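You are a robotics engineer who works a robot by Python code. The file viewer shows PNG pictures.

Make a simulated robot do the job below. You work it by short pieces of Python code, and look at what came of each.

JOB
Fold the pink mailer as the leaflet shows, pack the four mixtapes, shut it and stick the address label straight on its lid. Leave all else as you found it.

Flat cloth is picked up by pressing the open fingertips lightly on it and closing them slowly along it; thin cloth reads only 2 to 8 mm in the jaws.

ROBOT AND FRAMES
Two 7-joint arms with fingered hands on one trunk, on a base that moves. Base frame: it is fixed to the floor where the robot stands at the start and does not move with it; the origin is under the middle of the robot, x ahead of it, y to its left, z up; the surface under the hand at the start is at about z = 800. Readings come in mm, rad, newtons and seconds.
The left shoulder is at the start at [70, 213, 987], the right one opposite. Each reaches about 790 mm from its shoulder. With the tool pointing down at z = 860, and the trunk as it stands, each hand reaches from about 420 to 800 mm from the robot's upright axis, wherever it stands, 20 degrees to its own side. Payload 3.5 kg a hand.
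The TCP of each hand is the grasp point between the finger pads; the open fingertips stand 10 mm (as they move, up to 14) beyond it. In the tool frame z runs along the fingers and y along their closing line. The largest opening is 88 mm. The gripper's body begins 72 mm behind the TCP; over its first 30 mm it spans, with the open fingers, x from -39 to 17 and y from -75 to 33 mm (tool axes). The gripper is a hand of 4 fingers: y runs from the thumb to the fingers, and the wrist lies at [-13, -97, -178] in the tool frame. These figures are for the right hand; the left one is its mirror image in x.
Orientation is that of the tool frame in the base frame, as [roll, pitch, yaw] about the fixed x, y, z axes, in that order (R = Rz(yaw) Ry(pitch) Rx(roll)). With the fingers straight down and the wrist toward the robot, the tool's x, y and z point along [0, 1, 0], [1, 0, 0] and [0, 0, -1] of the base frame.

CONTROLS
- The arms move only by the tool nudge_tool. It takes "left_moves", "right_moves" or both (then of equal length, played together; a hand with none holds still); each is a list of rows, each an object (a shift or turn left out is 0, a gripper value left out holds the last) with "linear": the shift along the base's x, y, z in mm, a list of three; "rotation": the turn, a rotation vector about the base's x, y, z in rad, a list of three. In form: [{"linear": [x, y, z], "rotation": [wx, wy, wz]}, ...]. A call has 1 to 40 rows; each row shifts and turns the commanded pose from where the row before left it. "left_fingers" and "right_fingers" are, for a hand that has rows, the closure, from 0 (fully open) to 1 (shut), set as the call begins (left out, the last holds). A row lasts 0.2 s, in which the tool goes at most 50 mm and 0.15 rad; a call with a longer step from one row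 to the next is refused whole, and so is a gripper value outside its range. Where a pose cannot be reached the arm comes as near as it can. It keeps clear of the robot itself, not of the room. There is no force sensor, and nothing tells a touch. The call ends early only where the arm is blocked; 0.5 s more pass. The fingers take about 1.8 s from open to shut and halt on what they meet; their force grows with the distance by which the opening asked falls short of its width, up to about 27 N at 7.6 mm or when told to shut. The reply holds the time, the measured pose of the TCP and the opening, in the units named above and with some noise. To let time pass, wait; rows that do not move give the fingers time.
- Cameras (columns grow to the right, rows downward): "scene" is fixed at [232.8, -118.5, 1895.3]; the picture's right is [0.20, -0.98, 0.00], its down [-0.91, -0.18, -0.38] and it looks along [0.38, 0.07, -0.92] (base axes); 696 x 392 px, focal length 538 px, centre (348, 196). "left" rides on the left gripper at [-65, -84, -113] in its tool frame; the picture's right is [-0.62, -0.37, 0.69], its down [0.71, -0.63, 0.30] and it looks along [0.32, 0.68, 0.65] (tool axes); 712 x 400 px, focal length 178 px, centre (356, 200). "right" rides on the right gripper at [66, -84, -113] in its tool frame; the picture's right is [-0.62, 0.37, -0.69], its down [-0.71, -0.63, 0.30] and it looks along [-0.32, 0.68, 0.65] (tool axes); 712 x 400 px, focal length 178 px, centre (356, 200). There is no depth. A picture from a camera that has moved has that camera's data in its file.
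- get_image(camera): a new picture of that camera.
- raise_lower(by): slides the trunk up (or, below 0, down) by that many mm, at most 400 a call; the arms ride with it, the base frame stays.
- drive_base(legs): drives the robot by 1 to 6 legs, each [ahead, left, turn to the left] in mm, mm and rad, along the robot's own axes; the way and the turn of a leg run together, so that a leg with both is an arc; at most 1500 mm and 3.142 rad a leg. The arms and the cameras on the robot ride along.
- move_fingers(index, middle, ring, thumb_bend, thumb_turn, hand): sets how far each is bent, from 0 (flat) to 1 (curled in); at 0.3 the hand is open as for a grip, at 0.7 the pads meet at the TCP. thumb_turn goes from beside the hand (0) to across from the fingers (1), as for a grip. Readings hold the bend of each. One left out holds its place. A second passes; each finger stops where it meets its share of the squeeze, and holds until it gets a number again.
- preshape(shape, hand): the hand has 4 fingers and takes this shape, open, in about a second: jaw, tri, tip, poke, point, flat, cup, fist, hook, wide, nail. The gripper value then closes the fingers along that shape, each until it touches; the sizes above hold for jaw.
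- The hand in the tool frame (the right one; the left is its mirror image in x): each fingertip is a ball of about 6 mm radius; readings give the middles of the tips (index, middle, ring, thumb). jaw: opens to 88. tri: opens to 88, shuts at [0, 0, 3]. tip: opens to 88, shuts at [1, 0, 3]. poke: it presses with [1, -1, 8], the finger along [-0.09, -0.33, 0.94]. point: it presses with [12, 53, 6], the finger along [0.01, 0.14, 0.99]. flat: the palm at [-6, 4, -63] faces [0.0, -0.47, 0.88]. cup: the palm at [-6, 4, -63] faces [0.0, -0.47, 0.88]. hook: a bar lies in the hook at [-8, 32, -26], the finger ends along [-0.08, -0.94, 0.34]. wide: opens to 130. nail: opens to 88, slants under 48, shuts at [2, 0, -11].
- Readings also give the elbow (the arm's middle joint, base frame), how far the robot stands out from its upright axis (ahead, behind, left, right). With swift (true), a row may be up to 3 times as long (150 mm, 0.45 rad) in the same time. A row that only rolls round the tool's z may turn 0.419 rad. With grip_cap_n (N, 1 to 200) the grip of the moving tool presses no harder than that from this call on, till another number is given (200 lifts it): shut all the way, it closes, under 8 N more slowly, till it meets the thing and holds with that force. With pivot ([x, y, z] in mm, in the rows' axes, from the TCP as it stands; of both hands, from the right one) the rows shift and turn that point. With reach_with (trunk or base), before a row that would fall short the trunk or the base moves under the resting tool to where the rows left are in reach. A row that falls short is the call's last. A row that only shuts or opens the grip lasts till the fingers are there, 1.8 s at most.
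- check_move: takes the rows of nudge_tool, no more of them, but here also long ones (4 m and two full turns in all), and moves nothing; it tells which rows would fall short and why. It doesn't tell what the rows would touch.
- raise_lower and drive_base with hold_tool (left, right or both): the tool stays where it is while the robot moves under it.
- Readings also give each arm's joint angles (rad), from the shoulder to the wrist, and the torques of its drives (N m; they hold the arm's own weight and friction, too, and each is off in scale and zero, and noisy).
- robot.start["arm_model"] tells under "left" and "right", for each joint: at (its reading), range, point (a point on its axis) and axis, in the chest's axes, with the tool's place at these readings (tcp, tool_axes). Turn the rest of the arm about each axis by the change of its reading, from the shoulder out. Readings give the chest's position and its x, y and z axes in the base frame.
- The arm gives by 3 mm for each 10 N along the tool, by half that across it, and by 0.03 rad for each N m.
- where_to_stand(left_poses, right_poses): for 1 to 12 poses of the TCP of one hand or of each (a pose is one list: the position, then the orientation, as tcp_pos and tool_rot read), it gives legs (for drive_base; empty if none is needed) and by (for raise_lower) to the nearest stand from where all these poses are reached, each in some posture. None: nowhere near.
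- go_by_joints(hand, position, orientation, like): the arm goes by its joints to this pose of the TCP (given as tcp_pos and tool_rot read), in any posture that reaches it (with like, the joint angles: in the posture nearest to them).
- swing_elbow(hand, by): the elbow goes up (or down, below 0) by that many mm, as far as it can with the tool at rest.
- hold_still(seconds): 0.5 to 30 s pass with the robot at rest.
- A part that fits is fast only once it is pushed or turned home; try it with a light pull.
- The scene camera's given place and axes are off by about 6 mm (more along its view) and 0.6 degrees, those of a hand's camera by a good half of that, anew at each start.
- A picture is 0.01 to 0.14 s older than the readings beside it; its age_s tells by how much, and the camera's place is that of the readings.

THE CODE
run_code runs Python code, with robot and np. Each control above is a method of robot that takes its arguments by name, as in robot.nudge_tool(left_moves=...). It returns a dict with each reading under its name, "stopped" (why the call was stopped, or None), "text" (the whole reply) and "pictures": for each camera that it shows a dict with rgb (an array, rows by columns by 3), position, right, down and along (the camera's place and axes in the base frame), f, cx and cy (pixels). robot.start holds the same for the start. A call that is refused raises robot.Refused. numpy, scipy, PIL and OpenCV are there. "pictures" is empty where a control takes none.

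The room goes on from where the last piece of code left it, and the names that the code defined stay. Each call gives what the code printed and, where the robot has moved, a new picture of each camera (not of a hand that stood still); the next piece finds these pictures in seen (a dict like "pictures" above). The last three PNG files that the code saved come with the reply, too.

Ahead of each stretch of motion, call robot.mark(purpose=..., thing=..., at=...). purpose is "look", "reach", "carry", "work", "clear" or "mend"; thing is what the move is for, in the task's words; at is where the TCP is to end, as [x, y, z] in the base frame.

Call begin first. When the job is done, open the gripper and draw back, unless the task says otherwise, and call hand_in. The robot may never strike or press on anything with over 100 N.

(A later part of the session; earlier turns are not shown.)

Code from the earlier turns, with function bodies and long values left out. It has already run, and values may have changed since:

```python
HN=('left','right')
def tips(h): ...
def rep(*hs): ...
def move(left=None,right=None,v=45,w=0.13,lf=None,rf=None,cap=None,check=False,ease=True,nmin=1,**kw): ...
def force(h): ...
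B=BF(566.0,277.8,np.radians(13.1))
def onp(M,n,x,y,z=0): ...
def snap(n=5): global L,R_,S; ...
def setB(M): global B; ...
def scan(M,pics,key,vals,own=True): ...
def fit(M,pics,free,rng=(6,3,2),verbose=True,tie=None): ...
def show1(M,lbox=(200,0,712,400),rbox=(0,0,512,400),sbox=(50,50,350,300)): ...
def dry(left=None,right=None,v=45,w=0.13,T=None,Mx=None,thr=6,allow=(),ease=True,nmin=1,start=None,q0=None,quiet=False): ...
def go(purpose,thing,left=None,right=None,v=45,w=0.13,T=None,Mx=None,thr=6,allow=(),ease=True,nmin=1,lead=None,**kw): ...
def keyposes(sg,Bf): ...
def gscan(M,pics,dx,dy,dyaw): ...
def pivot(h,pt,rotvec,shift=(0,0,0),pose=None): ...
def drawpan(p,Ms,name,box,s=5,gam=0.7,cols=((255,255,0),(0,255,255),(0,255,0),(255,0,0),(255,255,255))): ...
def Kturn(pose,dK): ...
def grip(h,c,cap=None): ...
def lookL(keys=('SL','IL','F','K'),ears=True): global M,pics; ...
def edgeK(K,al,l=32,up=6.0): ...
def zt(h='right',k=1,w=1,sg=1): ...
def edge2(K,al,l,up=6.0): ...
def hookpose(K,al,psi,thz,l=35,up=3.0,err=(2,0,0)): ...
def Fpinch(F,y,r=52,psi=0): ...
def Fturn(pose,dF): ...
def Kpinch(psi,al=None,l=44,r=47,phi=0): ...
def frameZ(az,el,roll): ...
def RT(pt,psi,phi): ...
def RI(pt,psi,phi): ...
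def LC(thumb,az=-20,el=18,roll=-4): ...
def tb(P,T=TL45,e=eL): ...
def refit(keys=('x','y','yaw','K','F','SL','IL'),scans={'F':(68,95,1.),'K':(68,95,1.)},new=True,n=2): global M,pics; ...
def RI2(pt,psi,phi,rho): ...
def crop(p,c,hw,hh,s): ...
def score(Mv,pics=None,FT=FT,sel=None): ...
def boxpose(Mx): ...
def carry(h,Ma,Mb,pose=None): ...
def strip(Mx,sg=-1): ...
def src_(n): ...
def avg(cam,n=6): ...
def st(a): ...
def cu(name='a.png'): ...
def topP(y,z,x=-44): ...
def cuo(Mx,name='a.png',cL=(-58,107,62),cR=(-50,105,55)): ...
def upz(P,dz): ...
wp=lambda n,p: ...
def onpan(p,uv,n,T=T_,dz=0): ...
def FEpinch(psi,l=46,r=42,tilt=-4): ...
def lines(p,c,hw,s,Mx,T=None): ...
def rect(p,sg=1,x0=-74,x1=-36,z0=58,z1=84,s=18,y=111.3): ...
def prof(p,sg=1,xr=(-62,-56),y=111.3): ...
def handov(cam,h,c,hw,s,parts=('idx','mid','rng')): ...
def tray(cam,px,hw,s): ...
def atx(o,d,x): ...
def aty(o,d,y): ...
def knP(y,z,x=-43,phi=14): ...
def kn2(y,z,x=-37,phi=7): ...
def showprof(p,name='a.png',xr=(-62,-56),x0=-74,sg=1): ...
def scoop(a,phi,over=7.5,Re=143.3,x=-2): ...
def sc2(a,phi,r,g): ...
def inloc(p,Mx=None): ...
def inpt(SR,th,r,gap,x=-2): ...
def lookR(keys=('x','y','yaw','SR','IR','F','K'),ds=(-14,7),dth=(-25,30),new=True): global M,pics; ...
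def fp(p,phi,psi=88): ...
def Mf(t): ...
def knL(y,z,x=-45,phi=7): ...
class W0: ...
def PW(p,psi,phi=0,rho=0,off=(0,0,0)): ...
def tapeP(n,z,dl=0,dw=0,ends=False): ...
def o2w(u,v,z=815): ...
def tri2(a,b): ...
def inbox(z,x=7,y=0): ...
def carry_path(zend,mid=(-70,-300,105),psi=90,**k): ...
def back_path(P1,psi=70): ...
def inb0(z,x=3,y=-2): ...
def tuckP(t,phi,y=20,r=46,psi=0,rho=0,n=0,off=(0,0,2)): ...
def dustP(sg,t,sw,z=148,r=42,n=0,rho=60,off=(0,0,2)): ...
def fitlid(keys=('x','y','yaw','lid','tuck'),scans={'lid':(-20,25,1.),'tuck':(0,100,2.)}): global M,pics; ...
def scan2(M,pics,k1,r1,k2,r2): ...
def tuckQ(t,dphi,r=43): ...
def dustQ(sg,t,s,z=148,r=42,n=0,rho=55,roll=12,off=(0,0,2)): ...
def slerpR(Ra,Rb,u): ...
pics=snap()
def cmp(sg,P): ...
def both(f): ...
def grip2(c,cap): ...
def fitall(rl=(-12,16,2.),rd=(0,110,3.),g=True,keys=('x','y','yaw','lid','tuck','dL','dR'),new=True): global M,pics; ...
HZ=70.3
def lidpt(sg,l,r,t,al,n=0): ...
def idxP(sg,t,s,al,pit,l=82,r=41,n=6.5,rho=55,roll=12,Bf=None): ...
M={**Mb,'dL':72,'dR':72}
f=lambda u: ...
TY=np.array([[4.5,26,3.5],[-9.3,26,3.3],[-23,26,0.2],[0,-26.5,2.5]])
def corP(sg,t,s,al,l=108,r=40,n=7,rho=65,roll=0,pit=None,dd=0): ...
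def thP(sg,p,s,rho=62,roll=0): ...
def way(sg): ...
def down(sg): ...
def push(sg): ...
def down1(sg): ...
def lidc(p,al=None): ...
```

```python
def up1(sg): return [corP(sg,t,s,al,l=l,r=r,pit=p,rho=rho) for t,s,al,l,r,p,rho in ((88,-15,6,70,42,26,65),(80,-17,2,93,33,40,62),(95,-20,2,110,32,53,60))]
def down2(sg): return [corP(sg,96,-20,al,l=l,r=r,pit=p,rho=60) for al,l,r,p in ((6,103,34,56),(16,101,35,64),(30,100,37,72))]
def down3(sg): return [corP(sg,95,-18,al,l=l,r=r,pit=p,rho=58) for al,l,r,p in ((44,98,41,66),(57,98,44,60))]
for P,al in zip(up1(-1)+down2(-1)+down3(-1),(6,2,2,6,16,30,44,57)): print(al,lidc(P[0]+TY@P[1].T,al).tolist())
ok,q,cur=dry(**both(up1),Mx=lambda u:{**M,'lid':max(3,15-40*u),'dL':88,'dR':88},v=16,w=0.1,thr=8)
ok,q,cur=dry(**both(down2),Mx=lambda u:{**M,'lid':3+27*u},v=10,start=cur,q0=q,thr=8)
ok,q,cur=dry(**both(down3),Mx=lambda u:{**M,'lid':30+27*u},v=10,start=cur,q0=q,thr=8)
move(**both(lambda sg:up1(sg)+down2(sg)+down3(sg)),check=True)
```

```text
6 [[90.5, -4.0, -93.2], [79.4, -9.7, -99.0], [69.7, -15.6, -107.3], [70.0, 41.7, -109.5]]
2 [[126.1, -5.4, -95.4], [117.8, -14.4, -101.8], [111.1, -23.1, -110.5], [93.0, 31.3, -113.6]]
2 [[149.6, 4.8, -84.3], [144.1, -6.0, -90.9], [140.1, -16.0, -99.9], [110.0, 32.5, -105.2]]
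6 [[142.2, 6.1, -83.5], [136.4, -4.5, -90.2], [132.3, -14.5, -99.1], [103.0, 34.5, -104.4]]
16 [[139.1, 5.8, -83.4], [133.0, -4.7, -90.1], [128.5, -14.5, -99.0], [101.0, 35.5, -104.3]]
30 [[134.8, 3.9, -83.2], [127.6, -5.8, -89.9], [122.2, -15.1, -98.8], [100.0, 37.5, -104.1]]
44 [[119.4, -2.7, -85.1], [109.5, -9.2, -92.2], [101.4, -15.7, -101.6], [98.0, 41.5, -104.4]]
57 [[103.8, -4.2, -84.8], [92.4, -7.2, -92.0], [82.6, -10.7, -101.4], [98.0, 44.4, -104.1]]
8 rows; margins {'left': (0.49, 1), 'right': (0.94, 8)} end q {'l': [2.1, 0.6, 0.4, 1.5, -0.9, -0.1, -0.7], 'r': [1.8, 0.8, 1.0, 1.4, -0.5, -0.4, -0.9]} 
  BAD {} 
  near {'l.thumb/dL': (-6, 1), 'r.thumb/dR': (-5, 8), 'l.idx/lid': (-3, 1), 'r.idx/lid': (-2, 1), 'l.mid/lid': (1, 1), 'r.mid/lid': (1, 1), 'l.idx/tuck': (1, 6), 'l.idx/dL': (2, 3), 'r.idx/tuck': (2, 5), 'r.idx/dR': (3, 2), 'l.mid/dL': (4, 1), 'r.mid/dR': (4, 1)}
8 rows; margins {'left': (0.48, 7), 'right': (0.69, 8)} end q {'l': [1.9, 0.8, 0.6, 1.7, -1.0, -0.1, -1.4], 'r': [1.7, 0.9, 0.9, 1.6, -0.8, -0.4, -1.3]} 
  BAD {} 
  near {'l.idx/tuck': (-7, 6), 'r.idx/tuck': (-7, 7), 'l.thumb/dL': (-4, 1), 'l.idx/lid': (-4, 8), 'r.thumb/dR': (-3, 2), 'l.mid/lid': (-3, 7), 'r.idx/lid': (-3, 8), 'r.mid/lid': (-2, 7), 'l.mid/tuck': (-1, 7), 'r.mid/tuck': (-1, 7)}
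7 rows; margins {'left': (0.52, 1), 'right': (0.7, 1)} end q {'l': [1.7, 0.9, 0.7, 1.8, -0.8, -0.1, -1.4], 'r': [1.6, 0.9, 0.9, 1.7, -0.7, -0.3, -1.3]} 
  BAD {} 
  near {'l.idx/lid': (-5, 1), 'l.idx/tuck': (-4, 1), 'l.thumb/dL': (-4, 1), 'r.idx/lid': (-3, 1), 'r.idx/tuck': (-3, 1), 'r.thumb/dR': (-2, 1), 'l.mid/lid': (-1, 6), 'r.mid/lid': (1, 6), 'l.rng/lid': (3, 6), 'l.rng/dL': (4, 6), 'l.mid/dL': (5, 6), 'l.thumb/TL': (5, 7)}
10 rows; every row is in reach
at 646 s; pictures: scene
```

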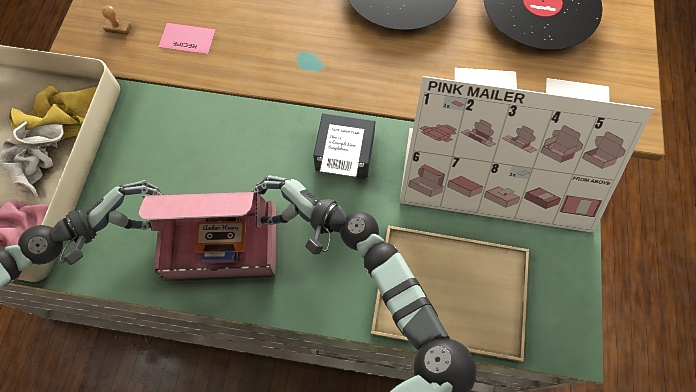

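```python
def up1(sg): return [corP(sg,t,s,al,l=l,r=r,pit=p,rho=rho) for t,s,al,l,r,p,rho in ((88,-15,5,70,41,26,65),(82,-17,0,93,31,39,62),(88,-19,0,107,30,48,61),(95,-20,2,110,32,53,60))]
def down2(sg): return [corP(sg,95,-20,al,l=l,r=r,pit=p,rho=60) for al,l,r,p in ((5,104,34,56),(15,103,35,64),(28,102,36,74))]
go('reach','lid of the mailer',**both(up1),Mx=lambda u:{**M,'lid':max(3,15-40*u),'dL':88,'dR':88},v=16,w=0.1,thr=8)
M.update(lid=3); fitall(rl=(-3,12,1.),rd=(80,112,2.)); setB(M)
for h in HN: print(lidc(tips(h)).tolist())
```

```text
8 rows; margins {'left': (0.49, 1), 'right': (0.94, 8)} end q {'l': [2.1, 0.6, 0.4, 1.5, -0.9, -0.1, -0.7], 'r': [1.8, 0.8, 1.0, 1.4, -0.5, -0.4, -0.9]} 
  BAD {} 
  near {'l.thumb/dL': (-6, 1), 'r.thumb/dR': (-5, 1), 'l.idx/lid': (-3, 1), 'r.idx/lid': (-2, 1), 'l.mid/lid': (1, 1), 'r.mid/lid': (2, 1), 'l.mid/dL': (4, 1), 'r.mid/dR': (4, 1), 'l.idx/dL': (4, 2), 'r.idx/dR': (4, 2), 'l.idx/tuck': (4, 8)}
8 rows; every row is in reach
fit {'x': '514.1±0.1', 'y': '205.5±0.1', 'yaw': '13.3±0.0', 'lid': '2.2±0.1', 'tuck': '50.1±0.5', 'dL': '98.2±0.6', 'dR': '93.9±0.5'} n [307, 149, 169] med 0.51
[[149.3, -7.5, 85.2], [143.0, -18.9, 91.4], [139.1, -29.2, 101.4], [108.3, 19.2, 107.6]]
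[[145.6, -6.1, -87.4], [140.8, -16.7, -93.9], [136.4, -27.7, -101.9], [105.4, 21.0, -108.5]]
at 648 s; pictures: scene, right, left, s.png, h.png
```

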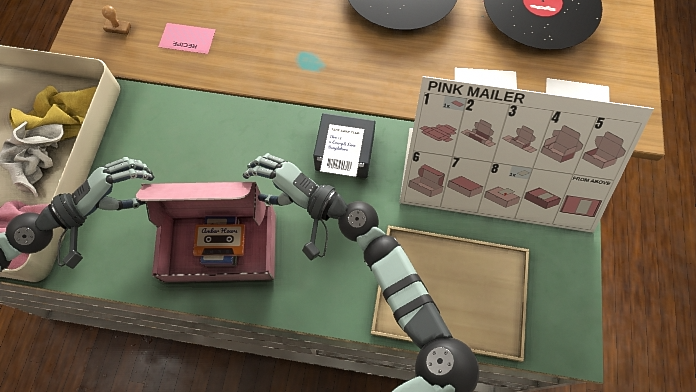

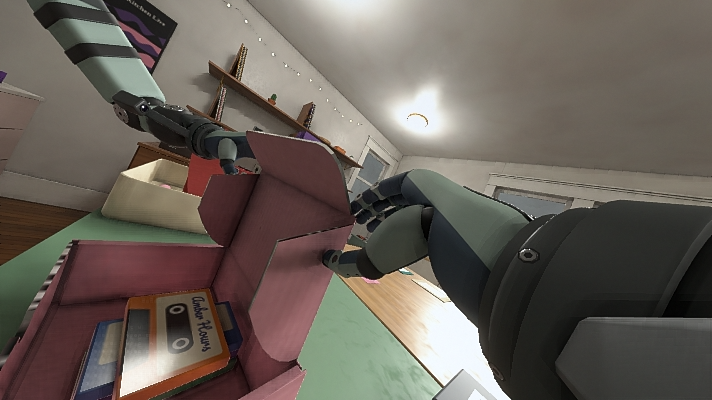

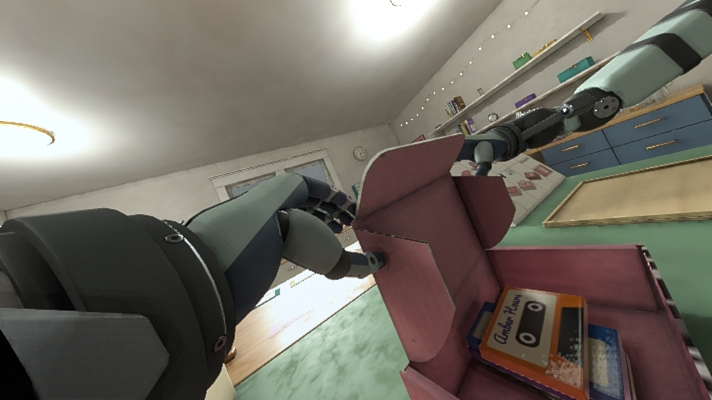

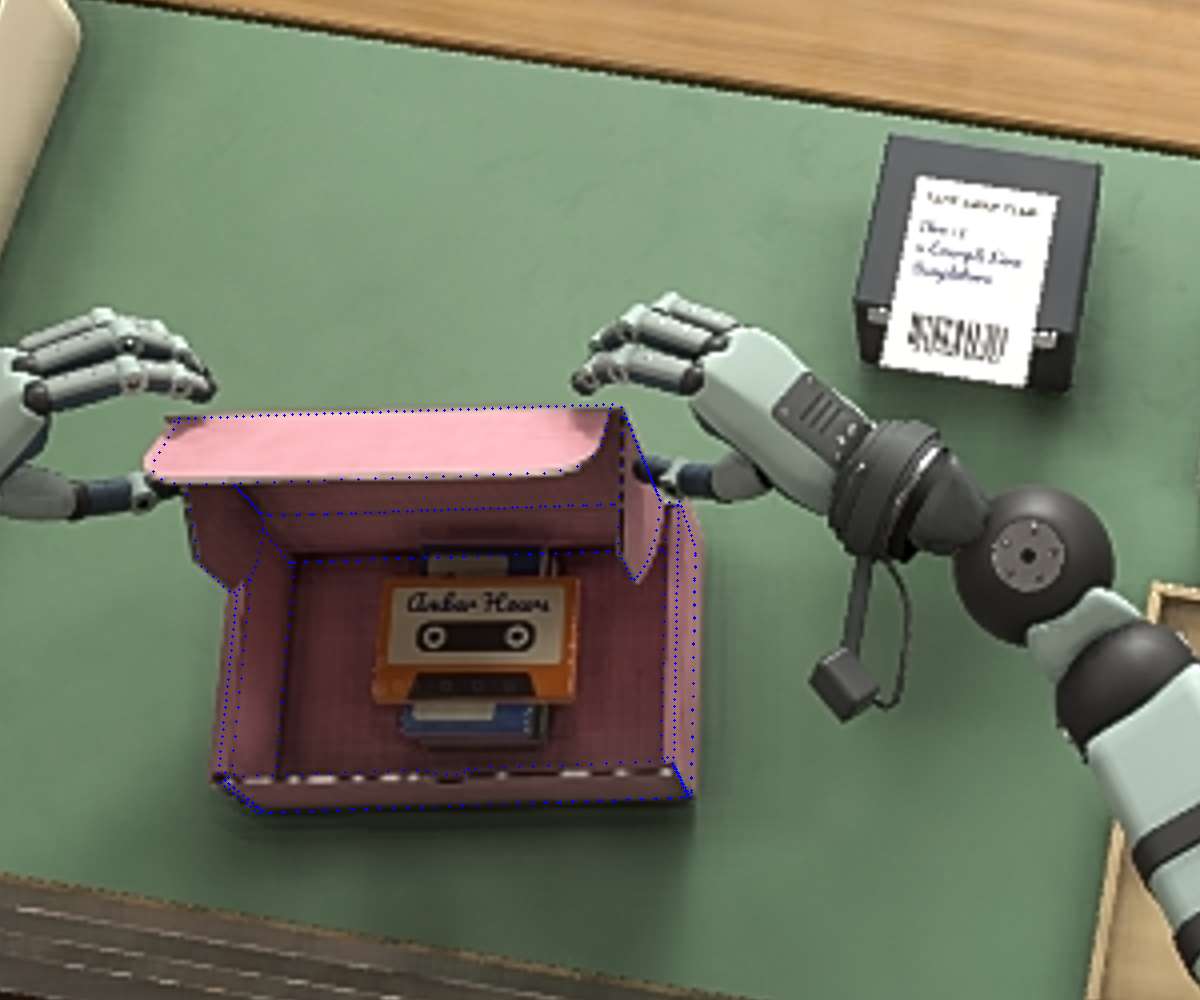

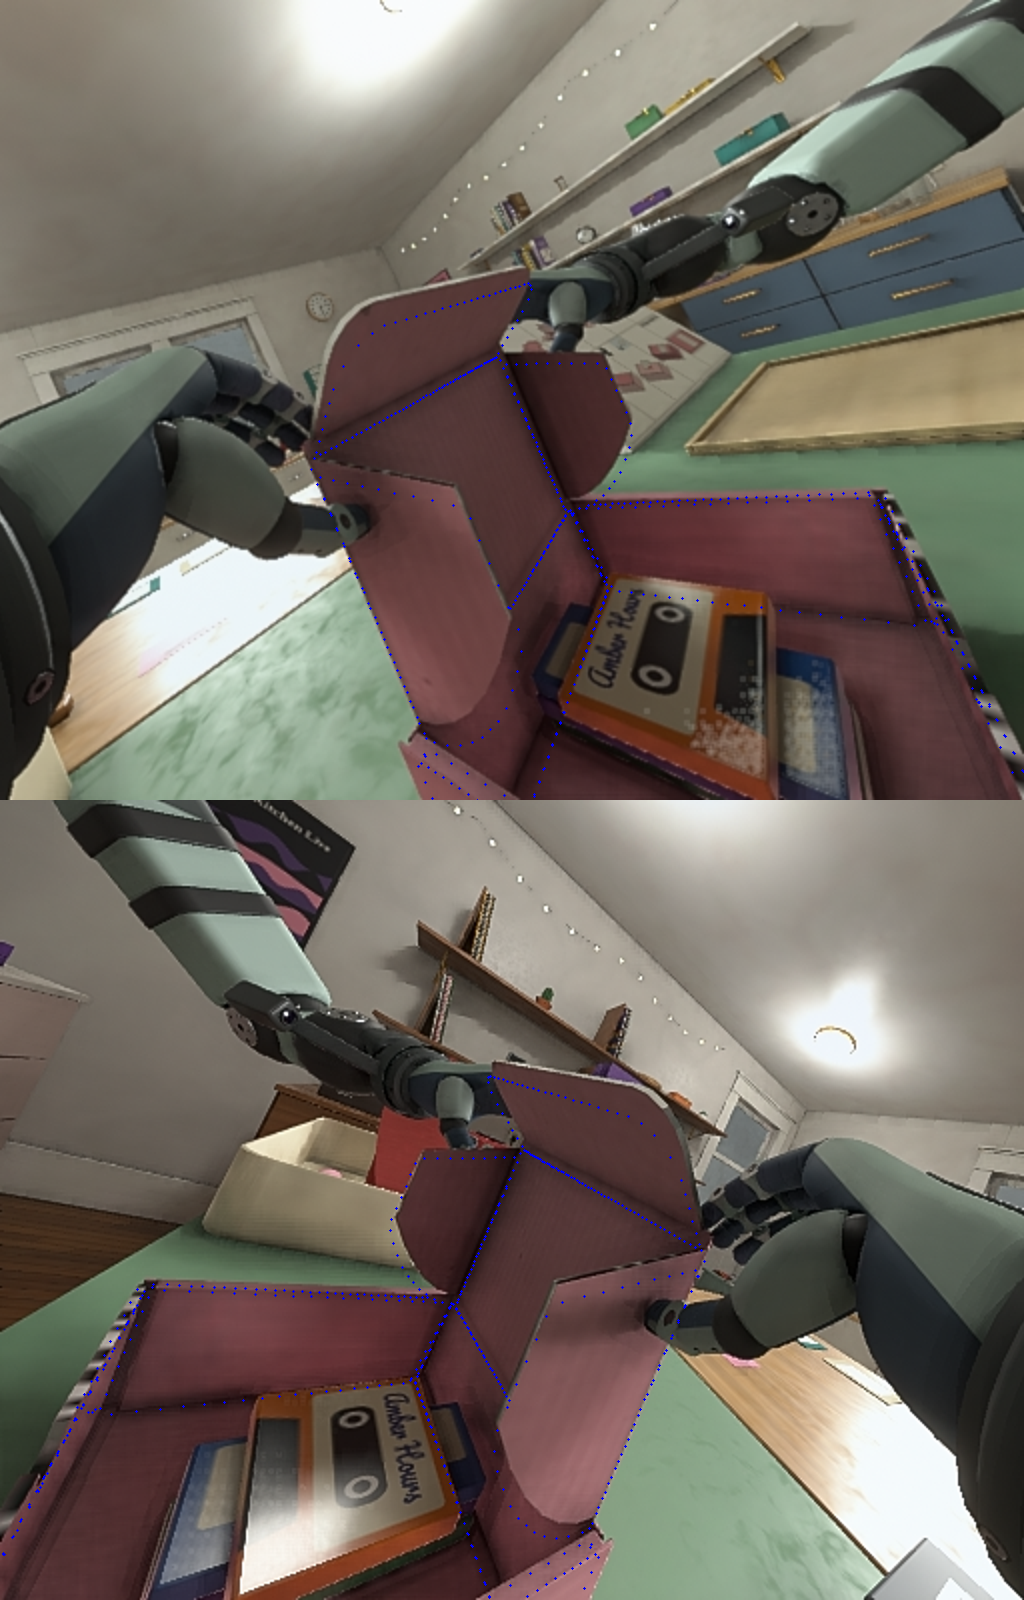

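```python
M0=dict(M); M0['tuck']=48
best=None
M1=scan2({**M0,'lid':2},pics,'ry',np.arange(-4,8,1.),'z',np.arange(800,812,1.))
M1=fit(M1,pics,['x','y','yaw','z','ry','rx','lid','tuck','dL','dR'],rng=(8,5,3,2)); show1(M1,sbox=(100,80,400,330))
print([ (B.l(onp(M1,'base',x,y))).round(1) for x in (-68.5,68.5) for y in (-110,110)])
```

```text
fit {'x': '516.8±0.1', 'y': '205.5±0.1', 'yaw': '12.8±0.0', 'z': '807.8±0.1', 'ry': '-2.5±0.1', 'rx': '0.0±0.0', 'lid': '0.8±0.1', 'tuck': '48.1±0.3', 'dL': '99.7±0.6', 'dR': '92.4±0.4'} n [311, 310, 288] med 0.47
[array([ -66.6, -110.1,    4.9]), array([-65. , 109.9,   4.9]), array([  70.2, -111.1,   10.7]), array([ 71.9, 108.8,  10.8])]
at 648 s; pictures: s.png, h.png
```

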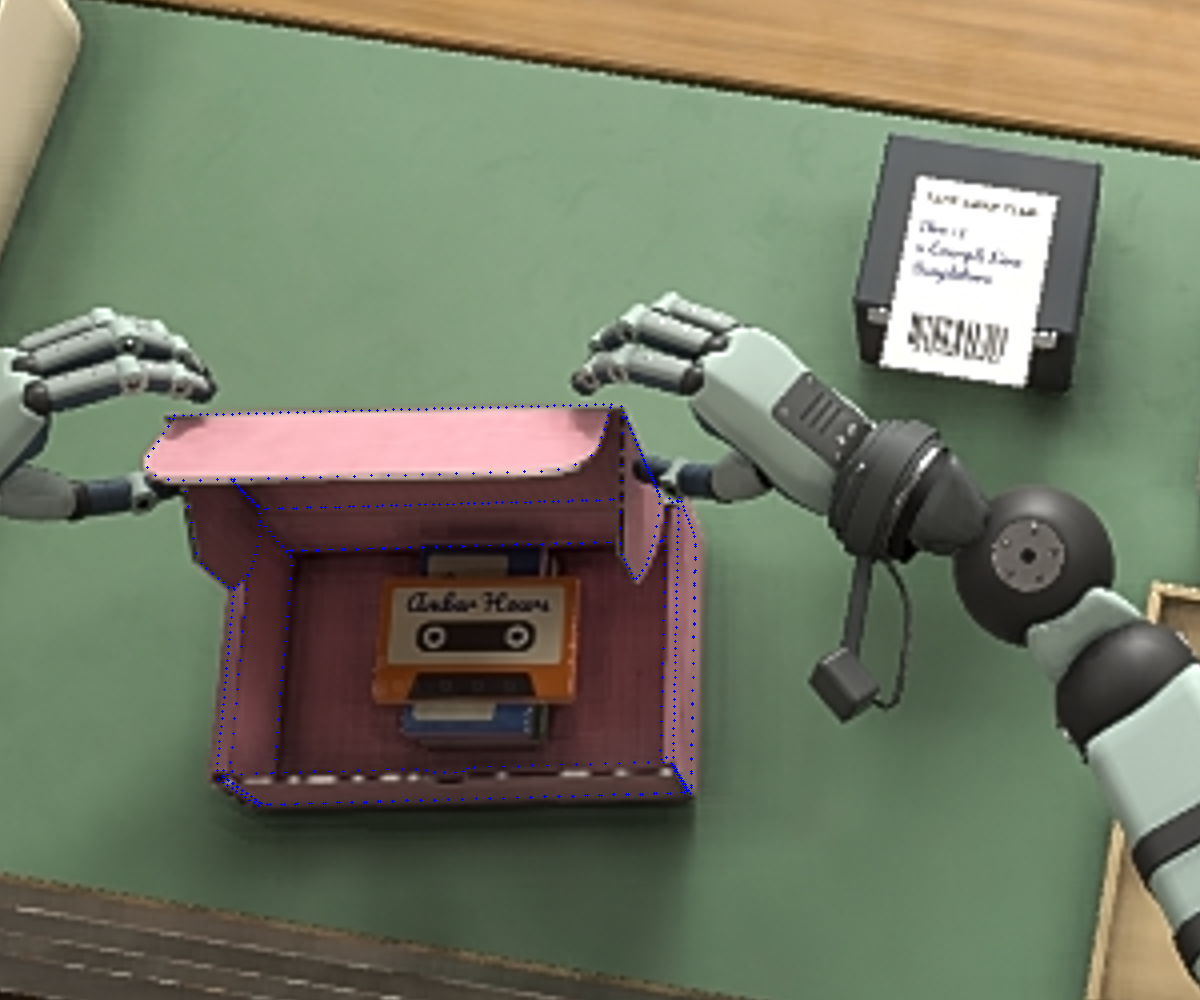

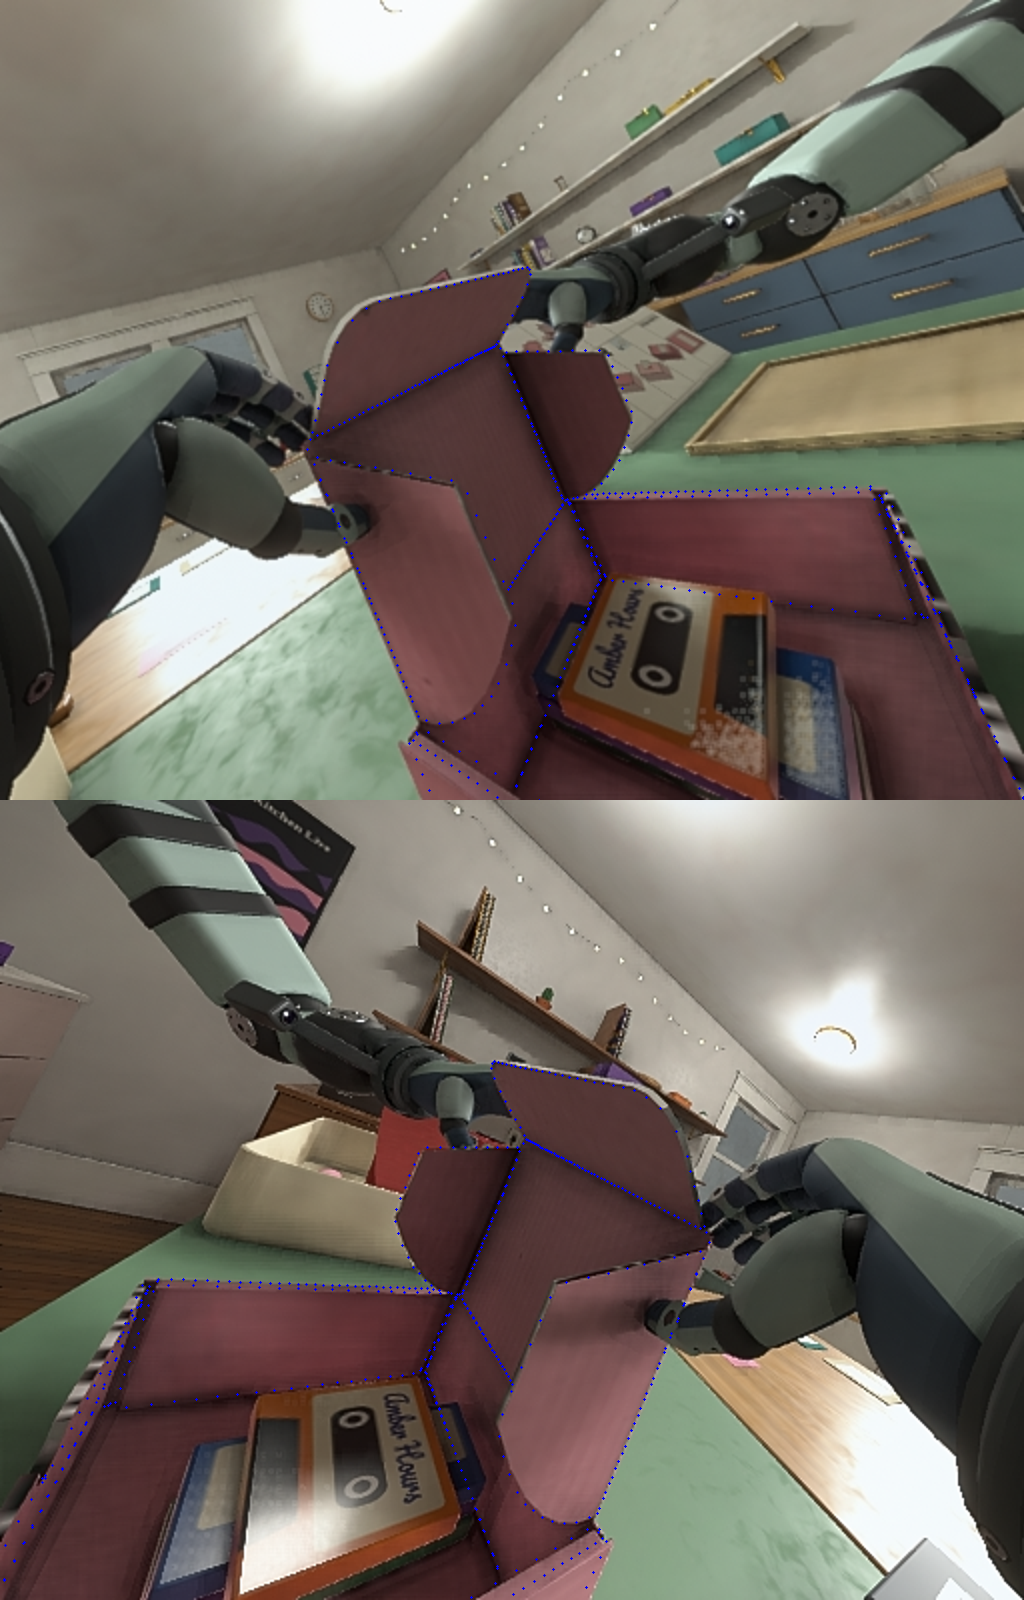

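```python
M.update(x=515.5,y=205.5,yaw=13.0,z=802,ry=0,rx=0,lid=1,tuck=48,dL=97,dR=95); setB(M)
def down2(sg): return [corP(sg,94,-20,al,l=l,r=r,pit=p,rho=60) for al,l,r,p in ((1,101,24,53),(8,98,25,58),(17,95,25,65),(27,93,26,70))]
go('work','lid of the mailer',**both(down2),Mx=lambda u:{**M,'lid':1+29*u},v=9,w=0.07,thr=8)
def fitall(rl=(-12,16,2.),rd=(0,110,3.),keys=('x','y','yaw','lid','tuck','dL','dR'),new=True,dx=(-30,13,3.)):
    global M,pics
    if new: pics=snap()
    M=scan2(M,pics,'x',M['x']+np.arange(*dx),'lid',np.arange(*rl))
    M=gscan(M,pics,np.arange(-4,5,2.),np.arange(-9,10,3.),np.arange(-4,4.1,2.)); M=scan(M,pics,'lid',M['lid']+np.arange(-4,4.1,1.),own=False)
    for k in ('dL','dR'): M=scan(M,pics,k,np.arange(*rd),own=True)
    M=fit(M,pics,list(keys),rng=(5,3,2)); show1(M,sbox=(100,110,400,360))
fitall(rl=(6,40,2.),rd=(80,112,2.)); setB(M)
for h in HN: print(lidc(tips(h)).tolist(),force(h)[0])
```

```text
8 rows; margins {'left': (0.38, 1), 'right': (0.74, 8)} end q {'l': [1.9, 0.8, 0.5, 1.7, -1.0, -0.1, -1.2], 'r': [1.7, 0.9, 1.0, 1.6, -0.7, -0.4, -1.3]} 
  BAD {} 
  near {'r.thumb/dR': (-2, 1), 'l.thumb/dL': (-1, 1), 'l.idx/lid': (3, 7), 'r.thumb/lid': (5, 2), 'l.idx/tuck': (5, 6), 'r.idx/lid': (5, 7)}
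8 rows; every row is in reach
fit {'x': '510.1±0.1', 'y': '205.2±0.1', 'yaw': '12.3±0.0', 'lid': '23.4±0.1', 'tuck': '44.7±0.4', 'dL': '97.7±0.4', 'dR': '87.6±0.3'} n [265, 322, 315] med 0.54
[[127.6, -3.0, 87.1], [120.4, -13.8, 93.4], [115.7, -23.7, 103.5], [91.2, 27.6, 107.7]] [0.  3.4 2.8]
[[126.5, -5.2, -86.2], [120.9, -15.3, -94.4], [115.7, -26.0, -102.4], [89.1, 26.0, -108.5]] [ 0.2 -2.2  1.5]
at 650 s; pictures: scene, right, left, s.png, h.png
```

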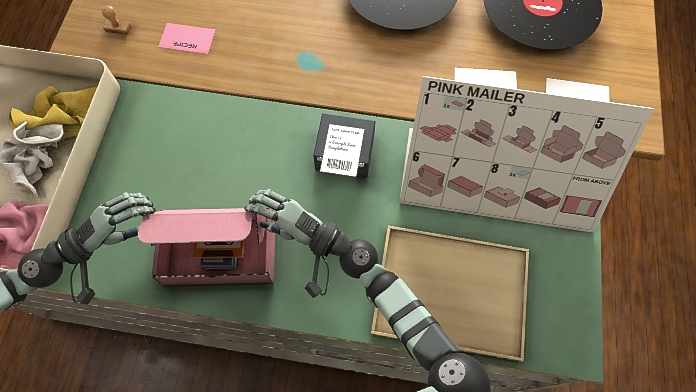

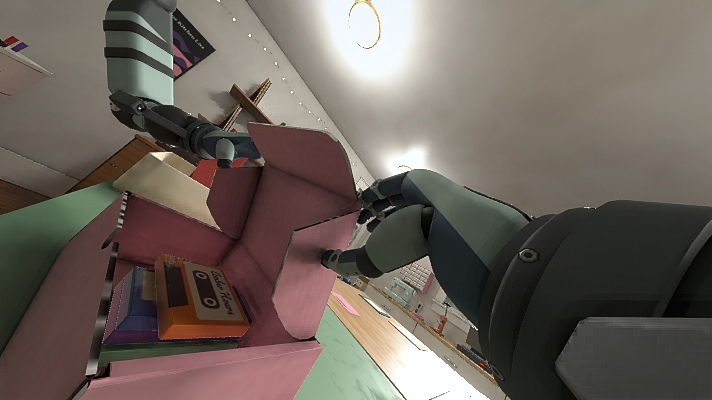

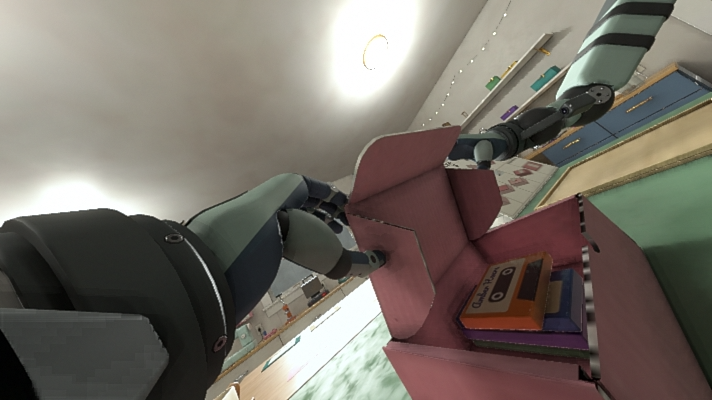

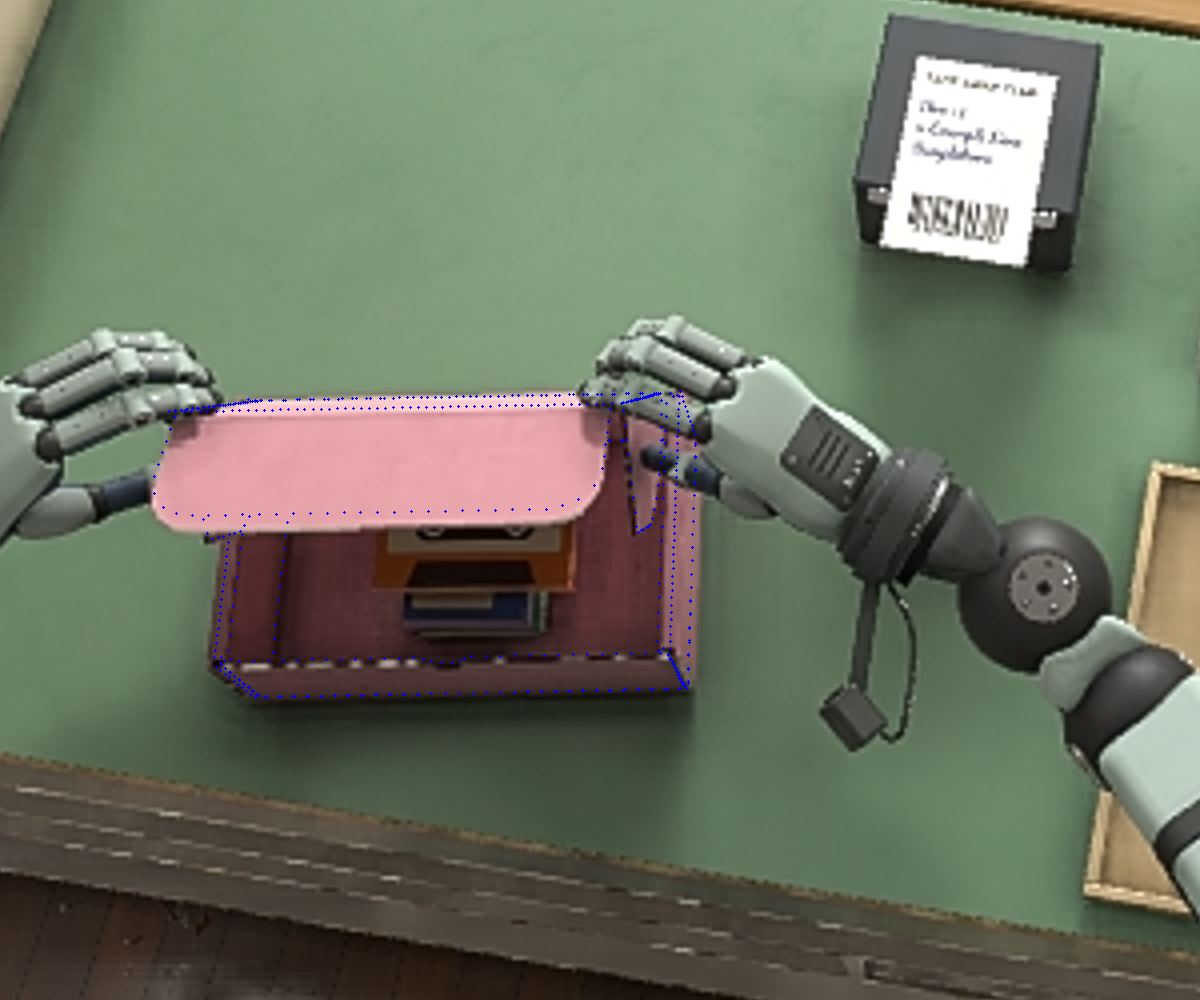

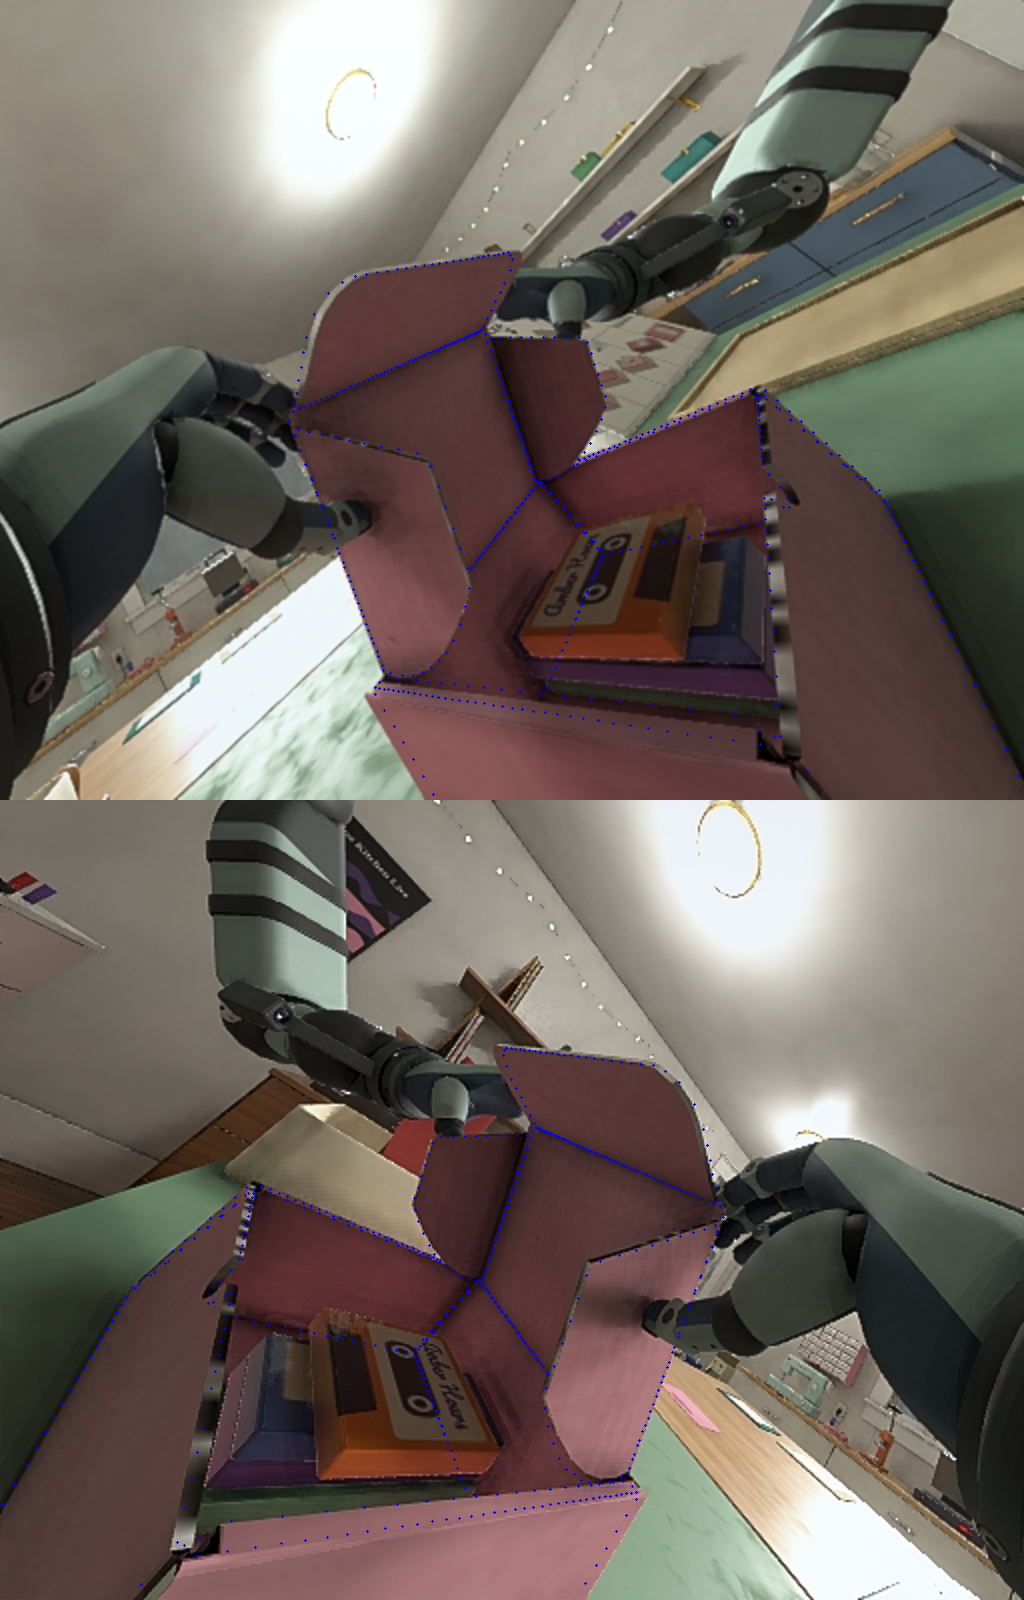

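```python
def down3(sg):
    t=97 if sg>0 else 102
    return [corP(sg,t,s,al,l=l,r=r,pit=p,rho=60) for s,al,l,r,p in ((-20,25,90,27,70),(-19,34,91,33,67),(-18,44,92,39,64))]
go('work','lid of the mailer',**both(down3),Mx=lambda u:{**M,'lid':23+21*u,'dR':96},v=[4,8,8],w=0.07,thr=8)
M.update(lid=42,dR=97,tuck=47); fitall(rl=(28,52,2.),rd=(80,112,2.),dx=(-15,7,3.)); setB(M)
for h in HN: print(lidc(tips(h)).tolist(),force(h)[0])
```

```text
8 rows; margins {'left': (0.29, 1), 'right': (0.73, 1)} end q {'l': [1.8, 0.9, 0.6, 1.8, -0.9, -0.2, -1.3], 'r': [1.6, 1.0, 0.9, 1.8, -0.7, -0.3, -1.4]} 
  BAD {} 
  near {'r.thumb/dR': (-6, 2), 'l.thumb/dL': (-3, 2), 'l.idx/lid': (-3, 7), 'r.idx/lid': (-1, 7), 'l.idx/tuck': (1, 1), 'r.idx/tuck': (4, 1), 'l.mid/lid': (4, 7)}
8 rows; every row is in reach
fit {'x': '502.2±0.1', 'y': '204.1±0.1', 'yaw': '11.8±0.0', 'lid': '40.2±0.1', 'tuck': '47.3±0.2', 'dL': '100.7±0.5', 'dR': '99.9±0.5'} n [231, 338, 326] med 0.56
[[108.6, -5.3, 85.6], [97.1, -11.1, 92.0], [88.7, -18.2, 102.1], [85.1, 39.1, 104.4]] [-1.   5.3  3.1]
[[105.3, -6.1, -83.6], [95.8, -13.3, -90.4], [86.7, -20.9, -98.5], [83.4, 36.4, -102.7]] [-1.1 -3.   1.1]
at 652 s; pictures: scene, right, left, s.png, h.png
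```

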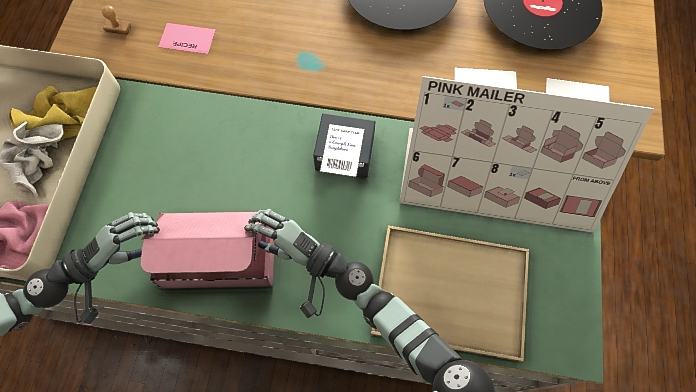

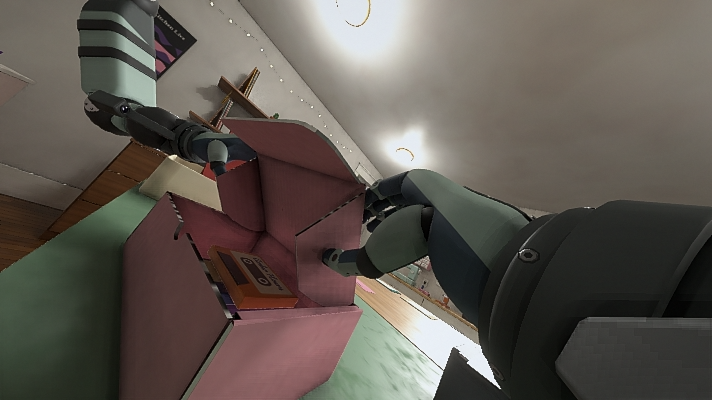

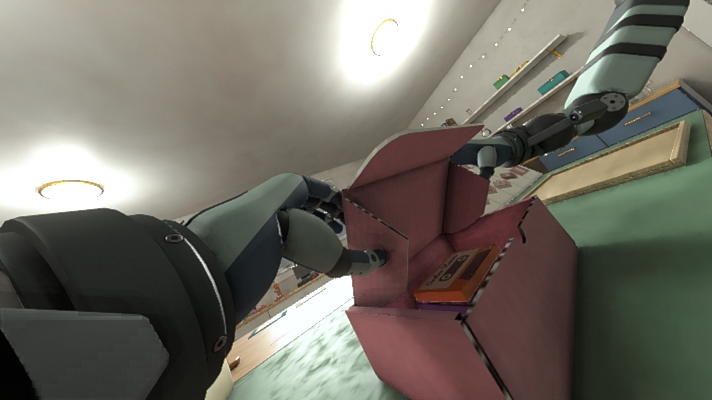

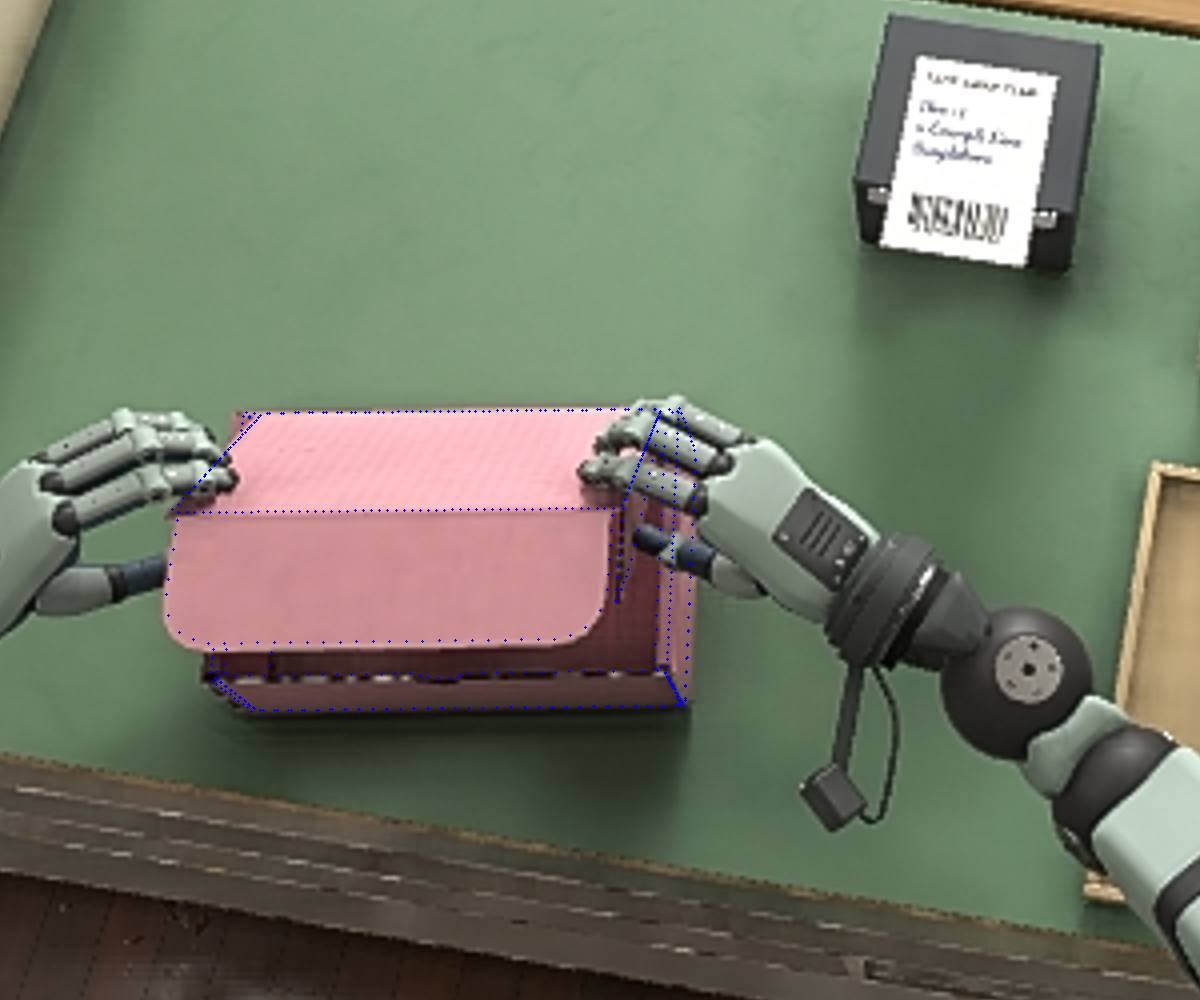

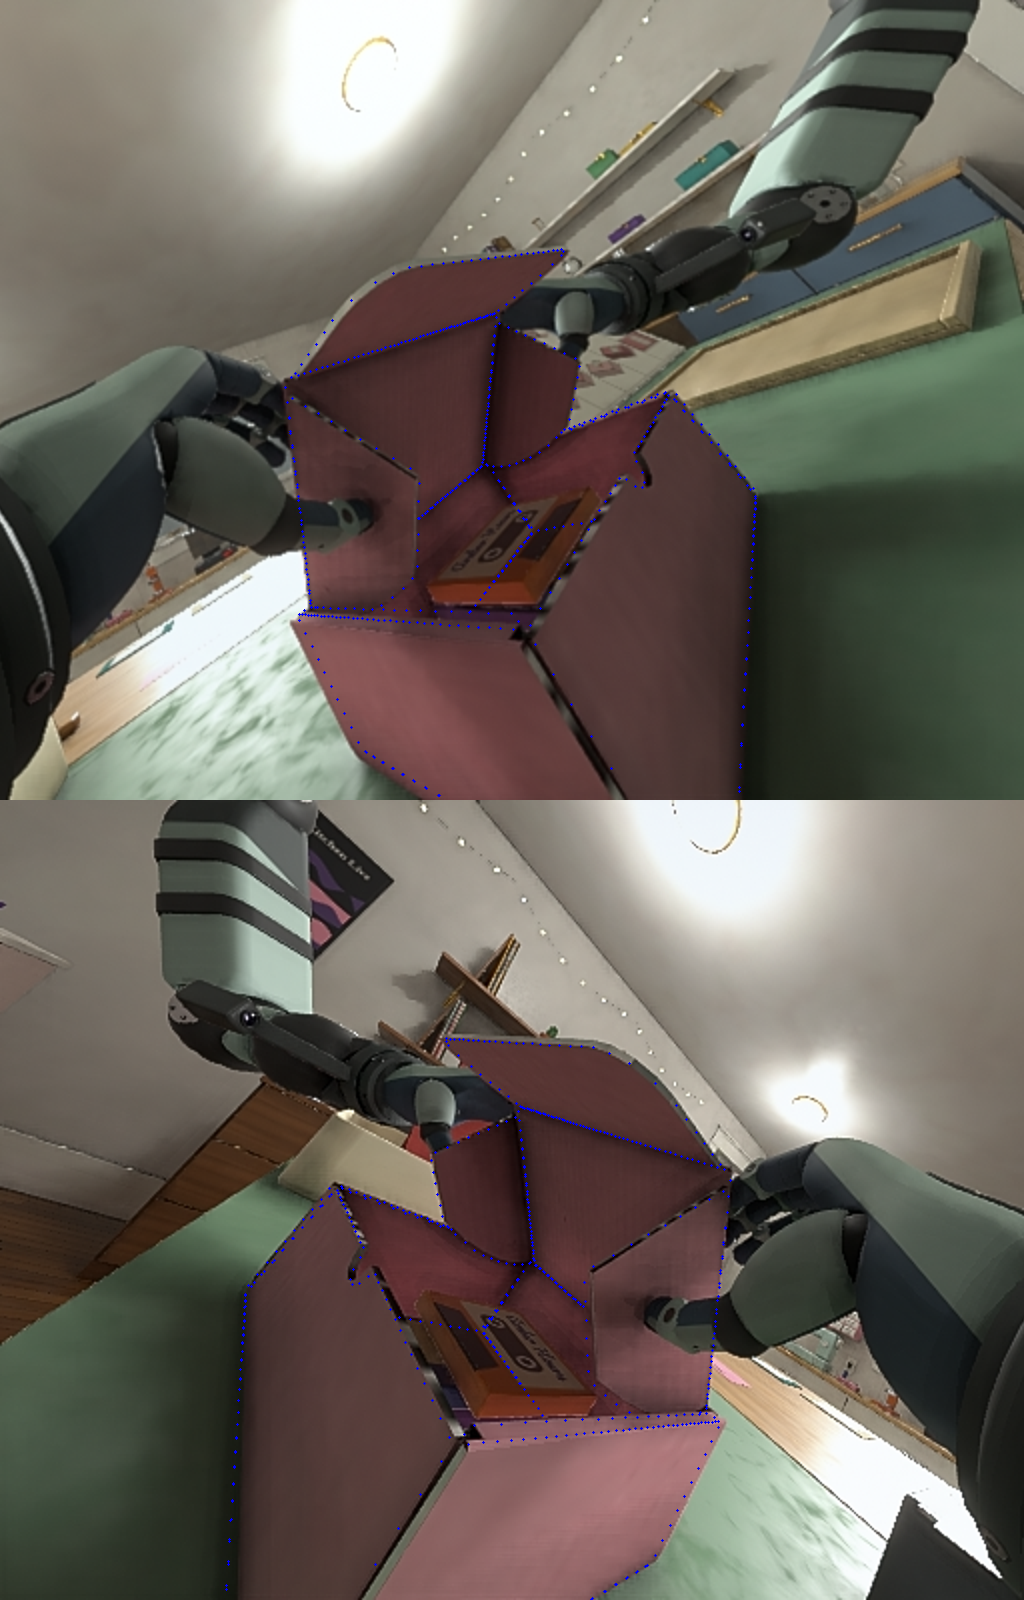

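```python
def down4(sg):
    return [corP(sg,t,s,al,l=l,r=r,pit=p,rho=60) for t,s,al,l,r,p in ((98,-18,48,88,39,66),(95,-19,55,90,40,69),(85,-22,56,91,40,70))]
go('work','lid of the mailer',**both(down4),Mx=lambda u:{**M,'lid':min(56,40+22*u),'dR':96,'dL':96},v=[8,8,6],w=0.07,thr=8)
M.update(lid=54,dR=90,dL=90); fitall(rl=(42,62,2.),rd=(80,104,2.),dx=(-12,7,3.)); setB(M)
for h in HN: print(lidc(tips(h)).tolist(),B.l(tips(h))[3].round(1),force(h)[0])
```

```text
5 rows; margins {'left': (0.33, 1), 'right': (0.66, 3)} end q {'l': [1.8, 0.9, 0.6, 1.8, -1.0, -0.2, -1.5], 'r': [1.6, 1.0, 0.9, 1.8, -0.8, -0.3, -1.5]} 
  BAD {} 
  near {'r.thumb/dR': (-5, 1), 'l.thumb/dL': (-4, 1), 'l.idx/lid': (0, 5), 'r.idx/lid': (1, 3), 'l.mid/lid': (4, 5)}
5 rows; every row is in reach
fit {'x': '499.7±0.1', 'y': '204.1±0.1', 'yaw': '11.4±0.0', 'lid': '54.1±0.1', 'tuck': '46.7±0.2', 'dL': '86.3±0.4', 'dR': '86.2±0.4'} n [201, 318, 263] med 0.51
[[102.6, -5.7, 89.4], [91.6, -11.1, 95.8], [82.6, -17.5, 105.7], [86.4, 38.7, 112.5]] [-24.2 112.5  89.5] [-0.9  2.4  3.1]
[[102.3, -5.2, -89.0], [90.9, -10.3, -96.6], [80.9, -17.1, -104.4], [85.4, 39.8, -111.8]] [ -24.1 -111.8   88. ] [-0.5 -0.4  1.3]
at 654 s; pictures: scene, right, left, s.png, h.png
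```

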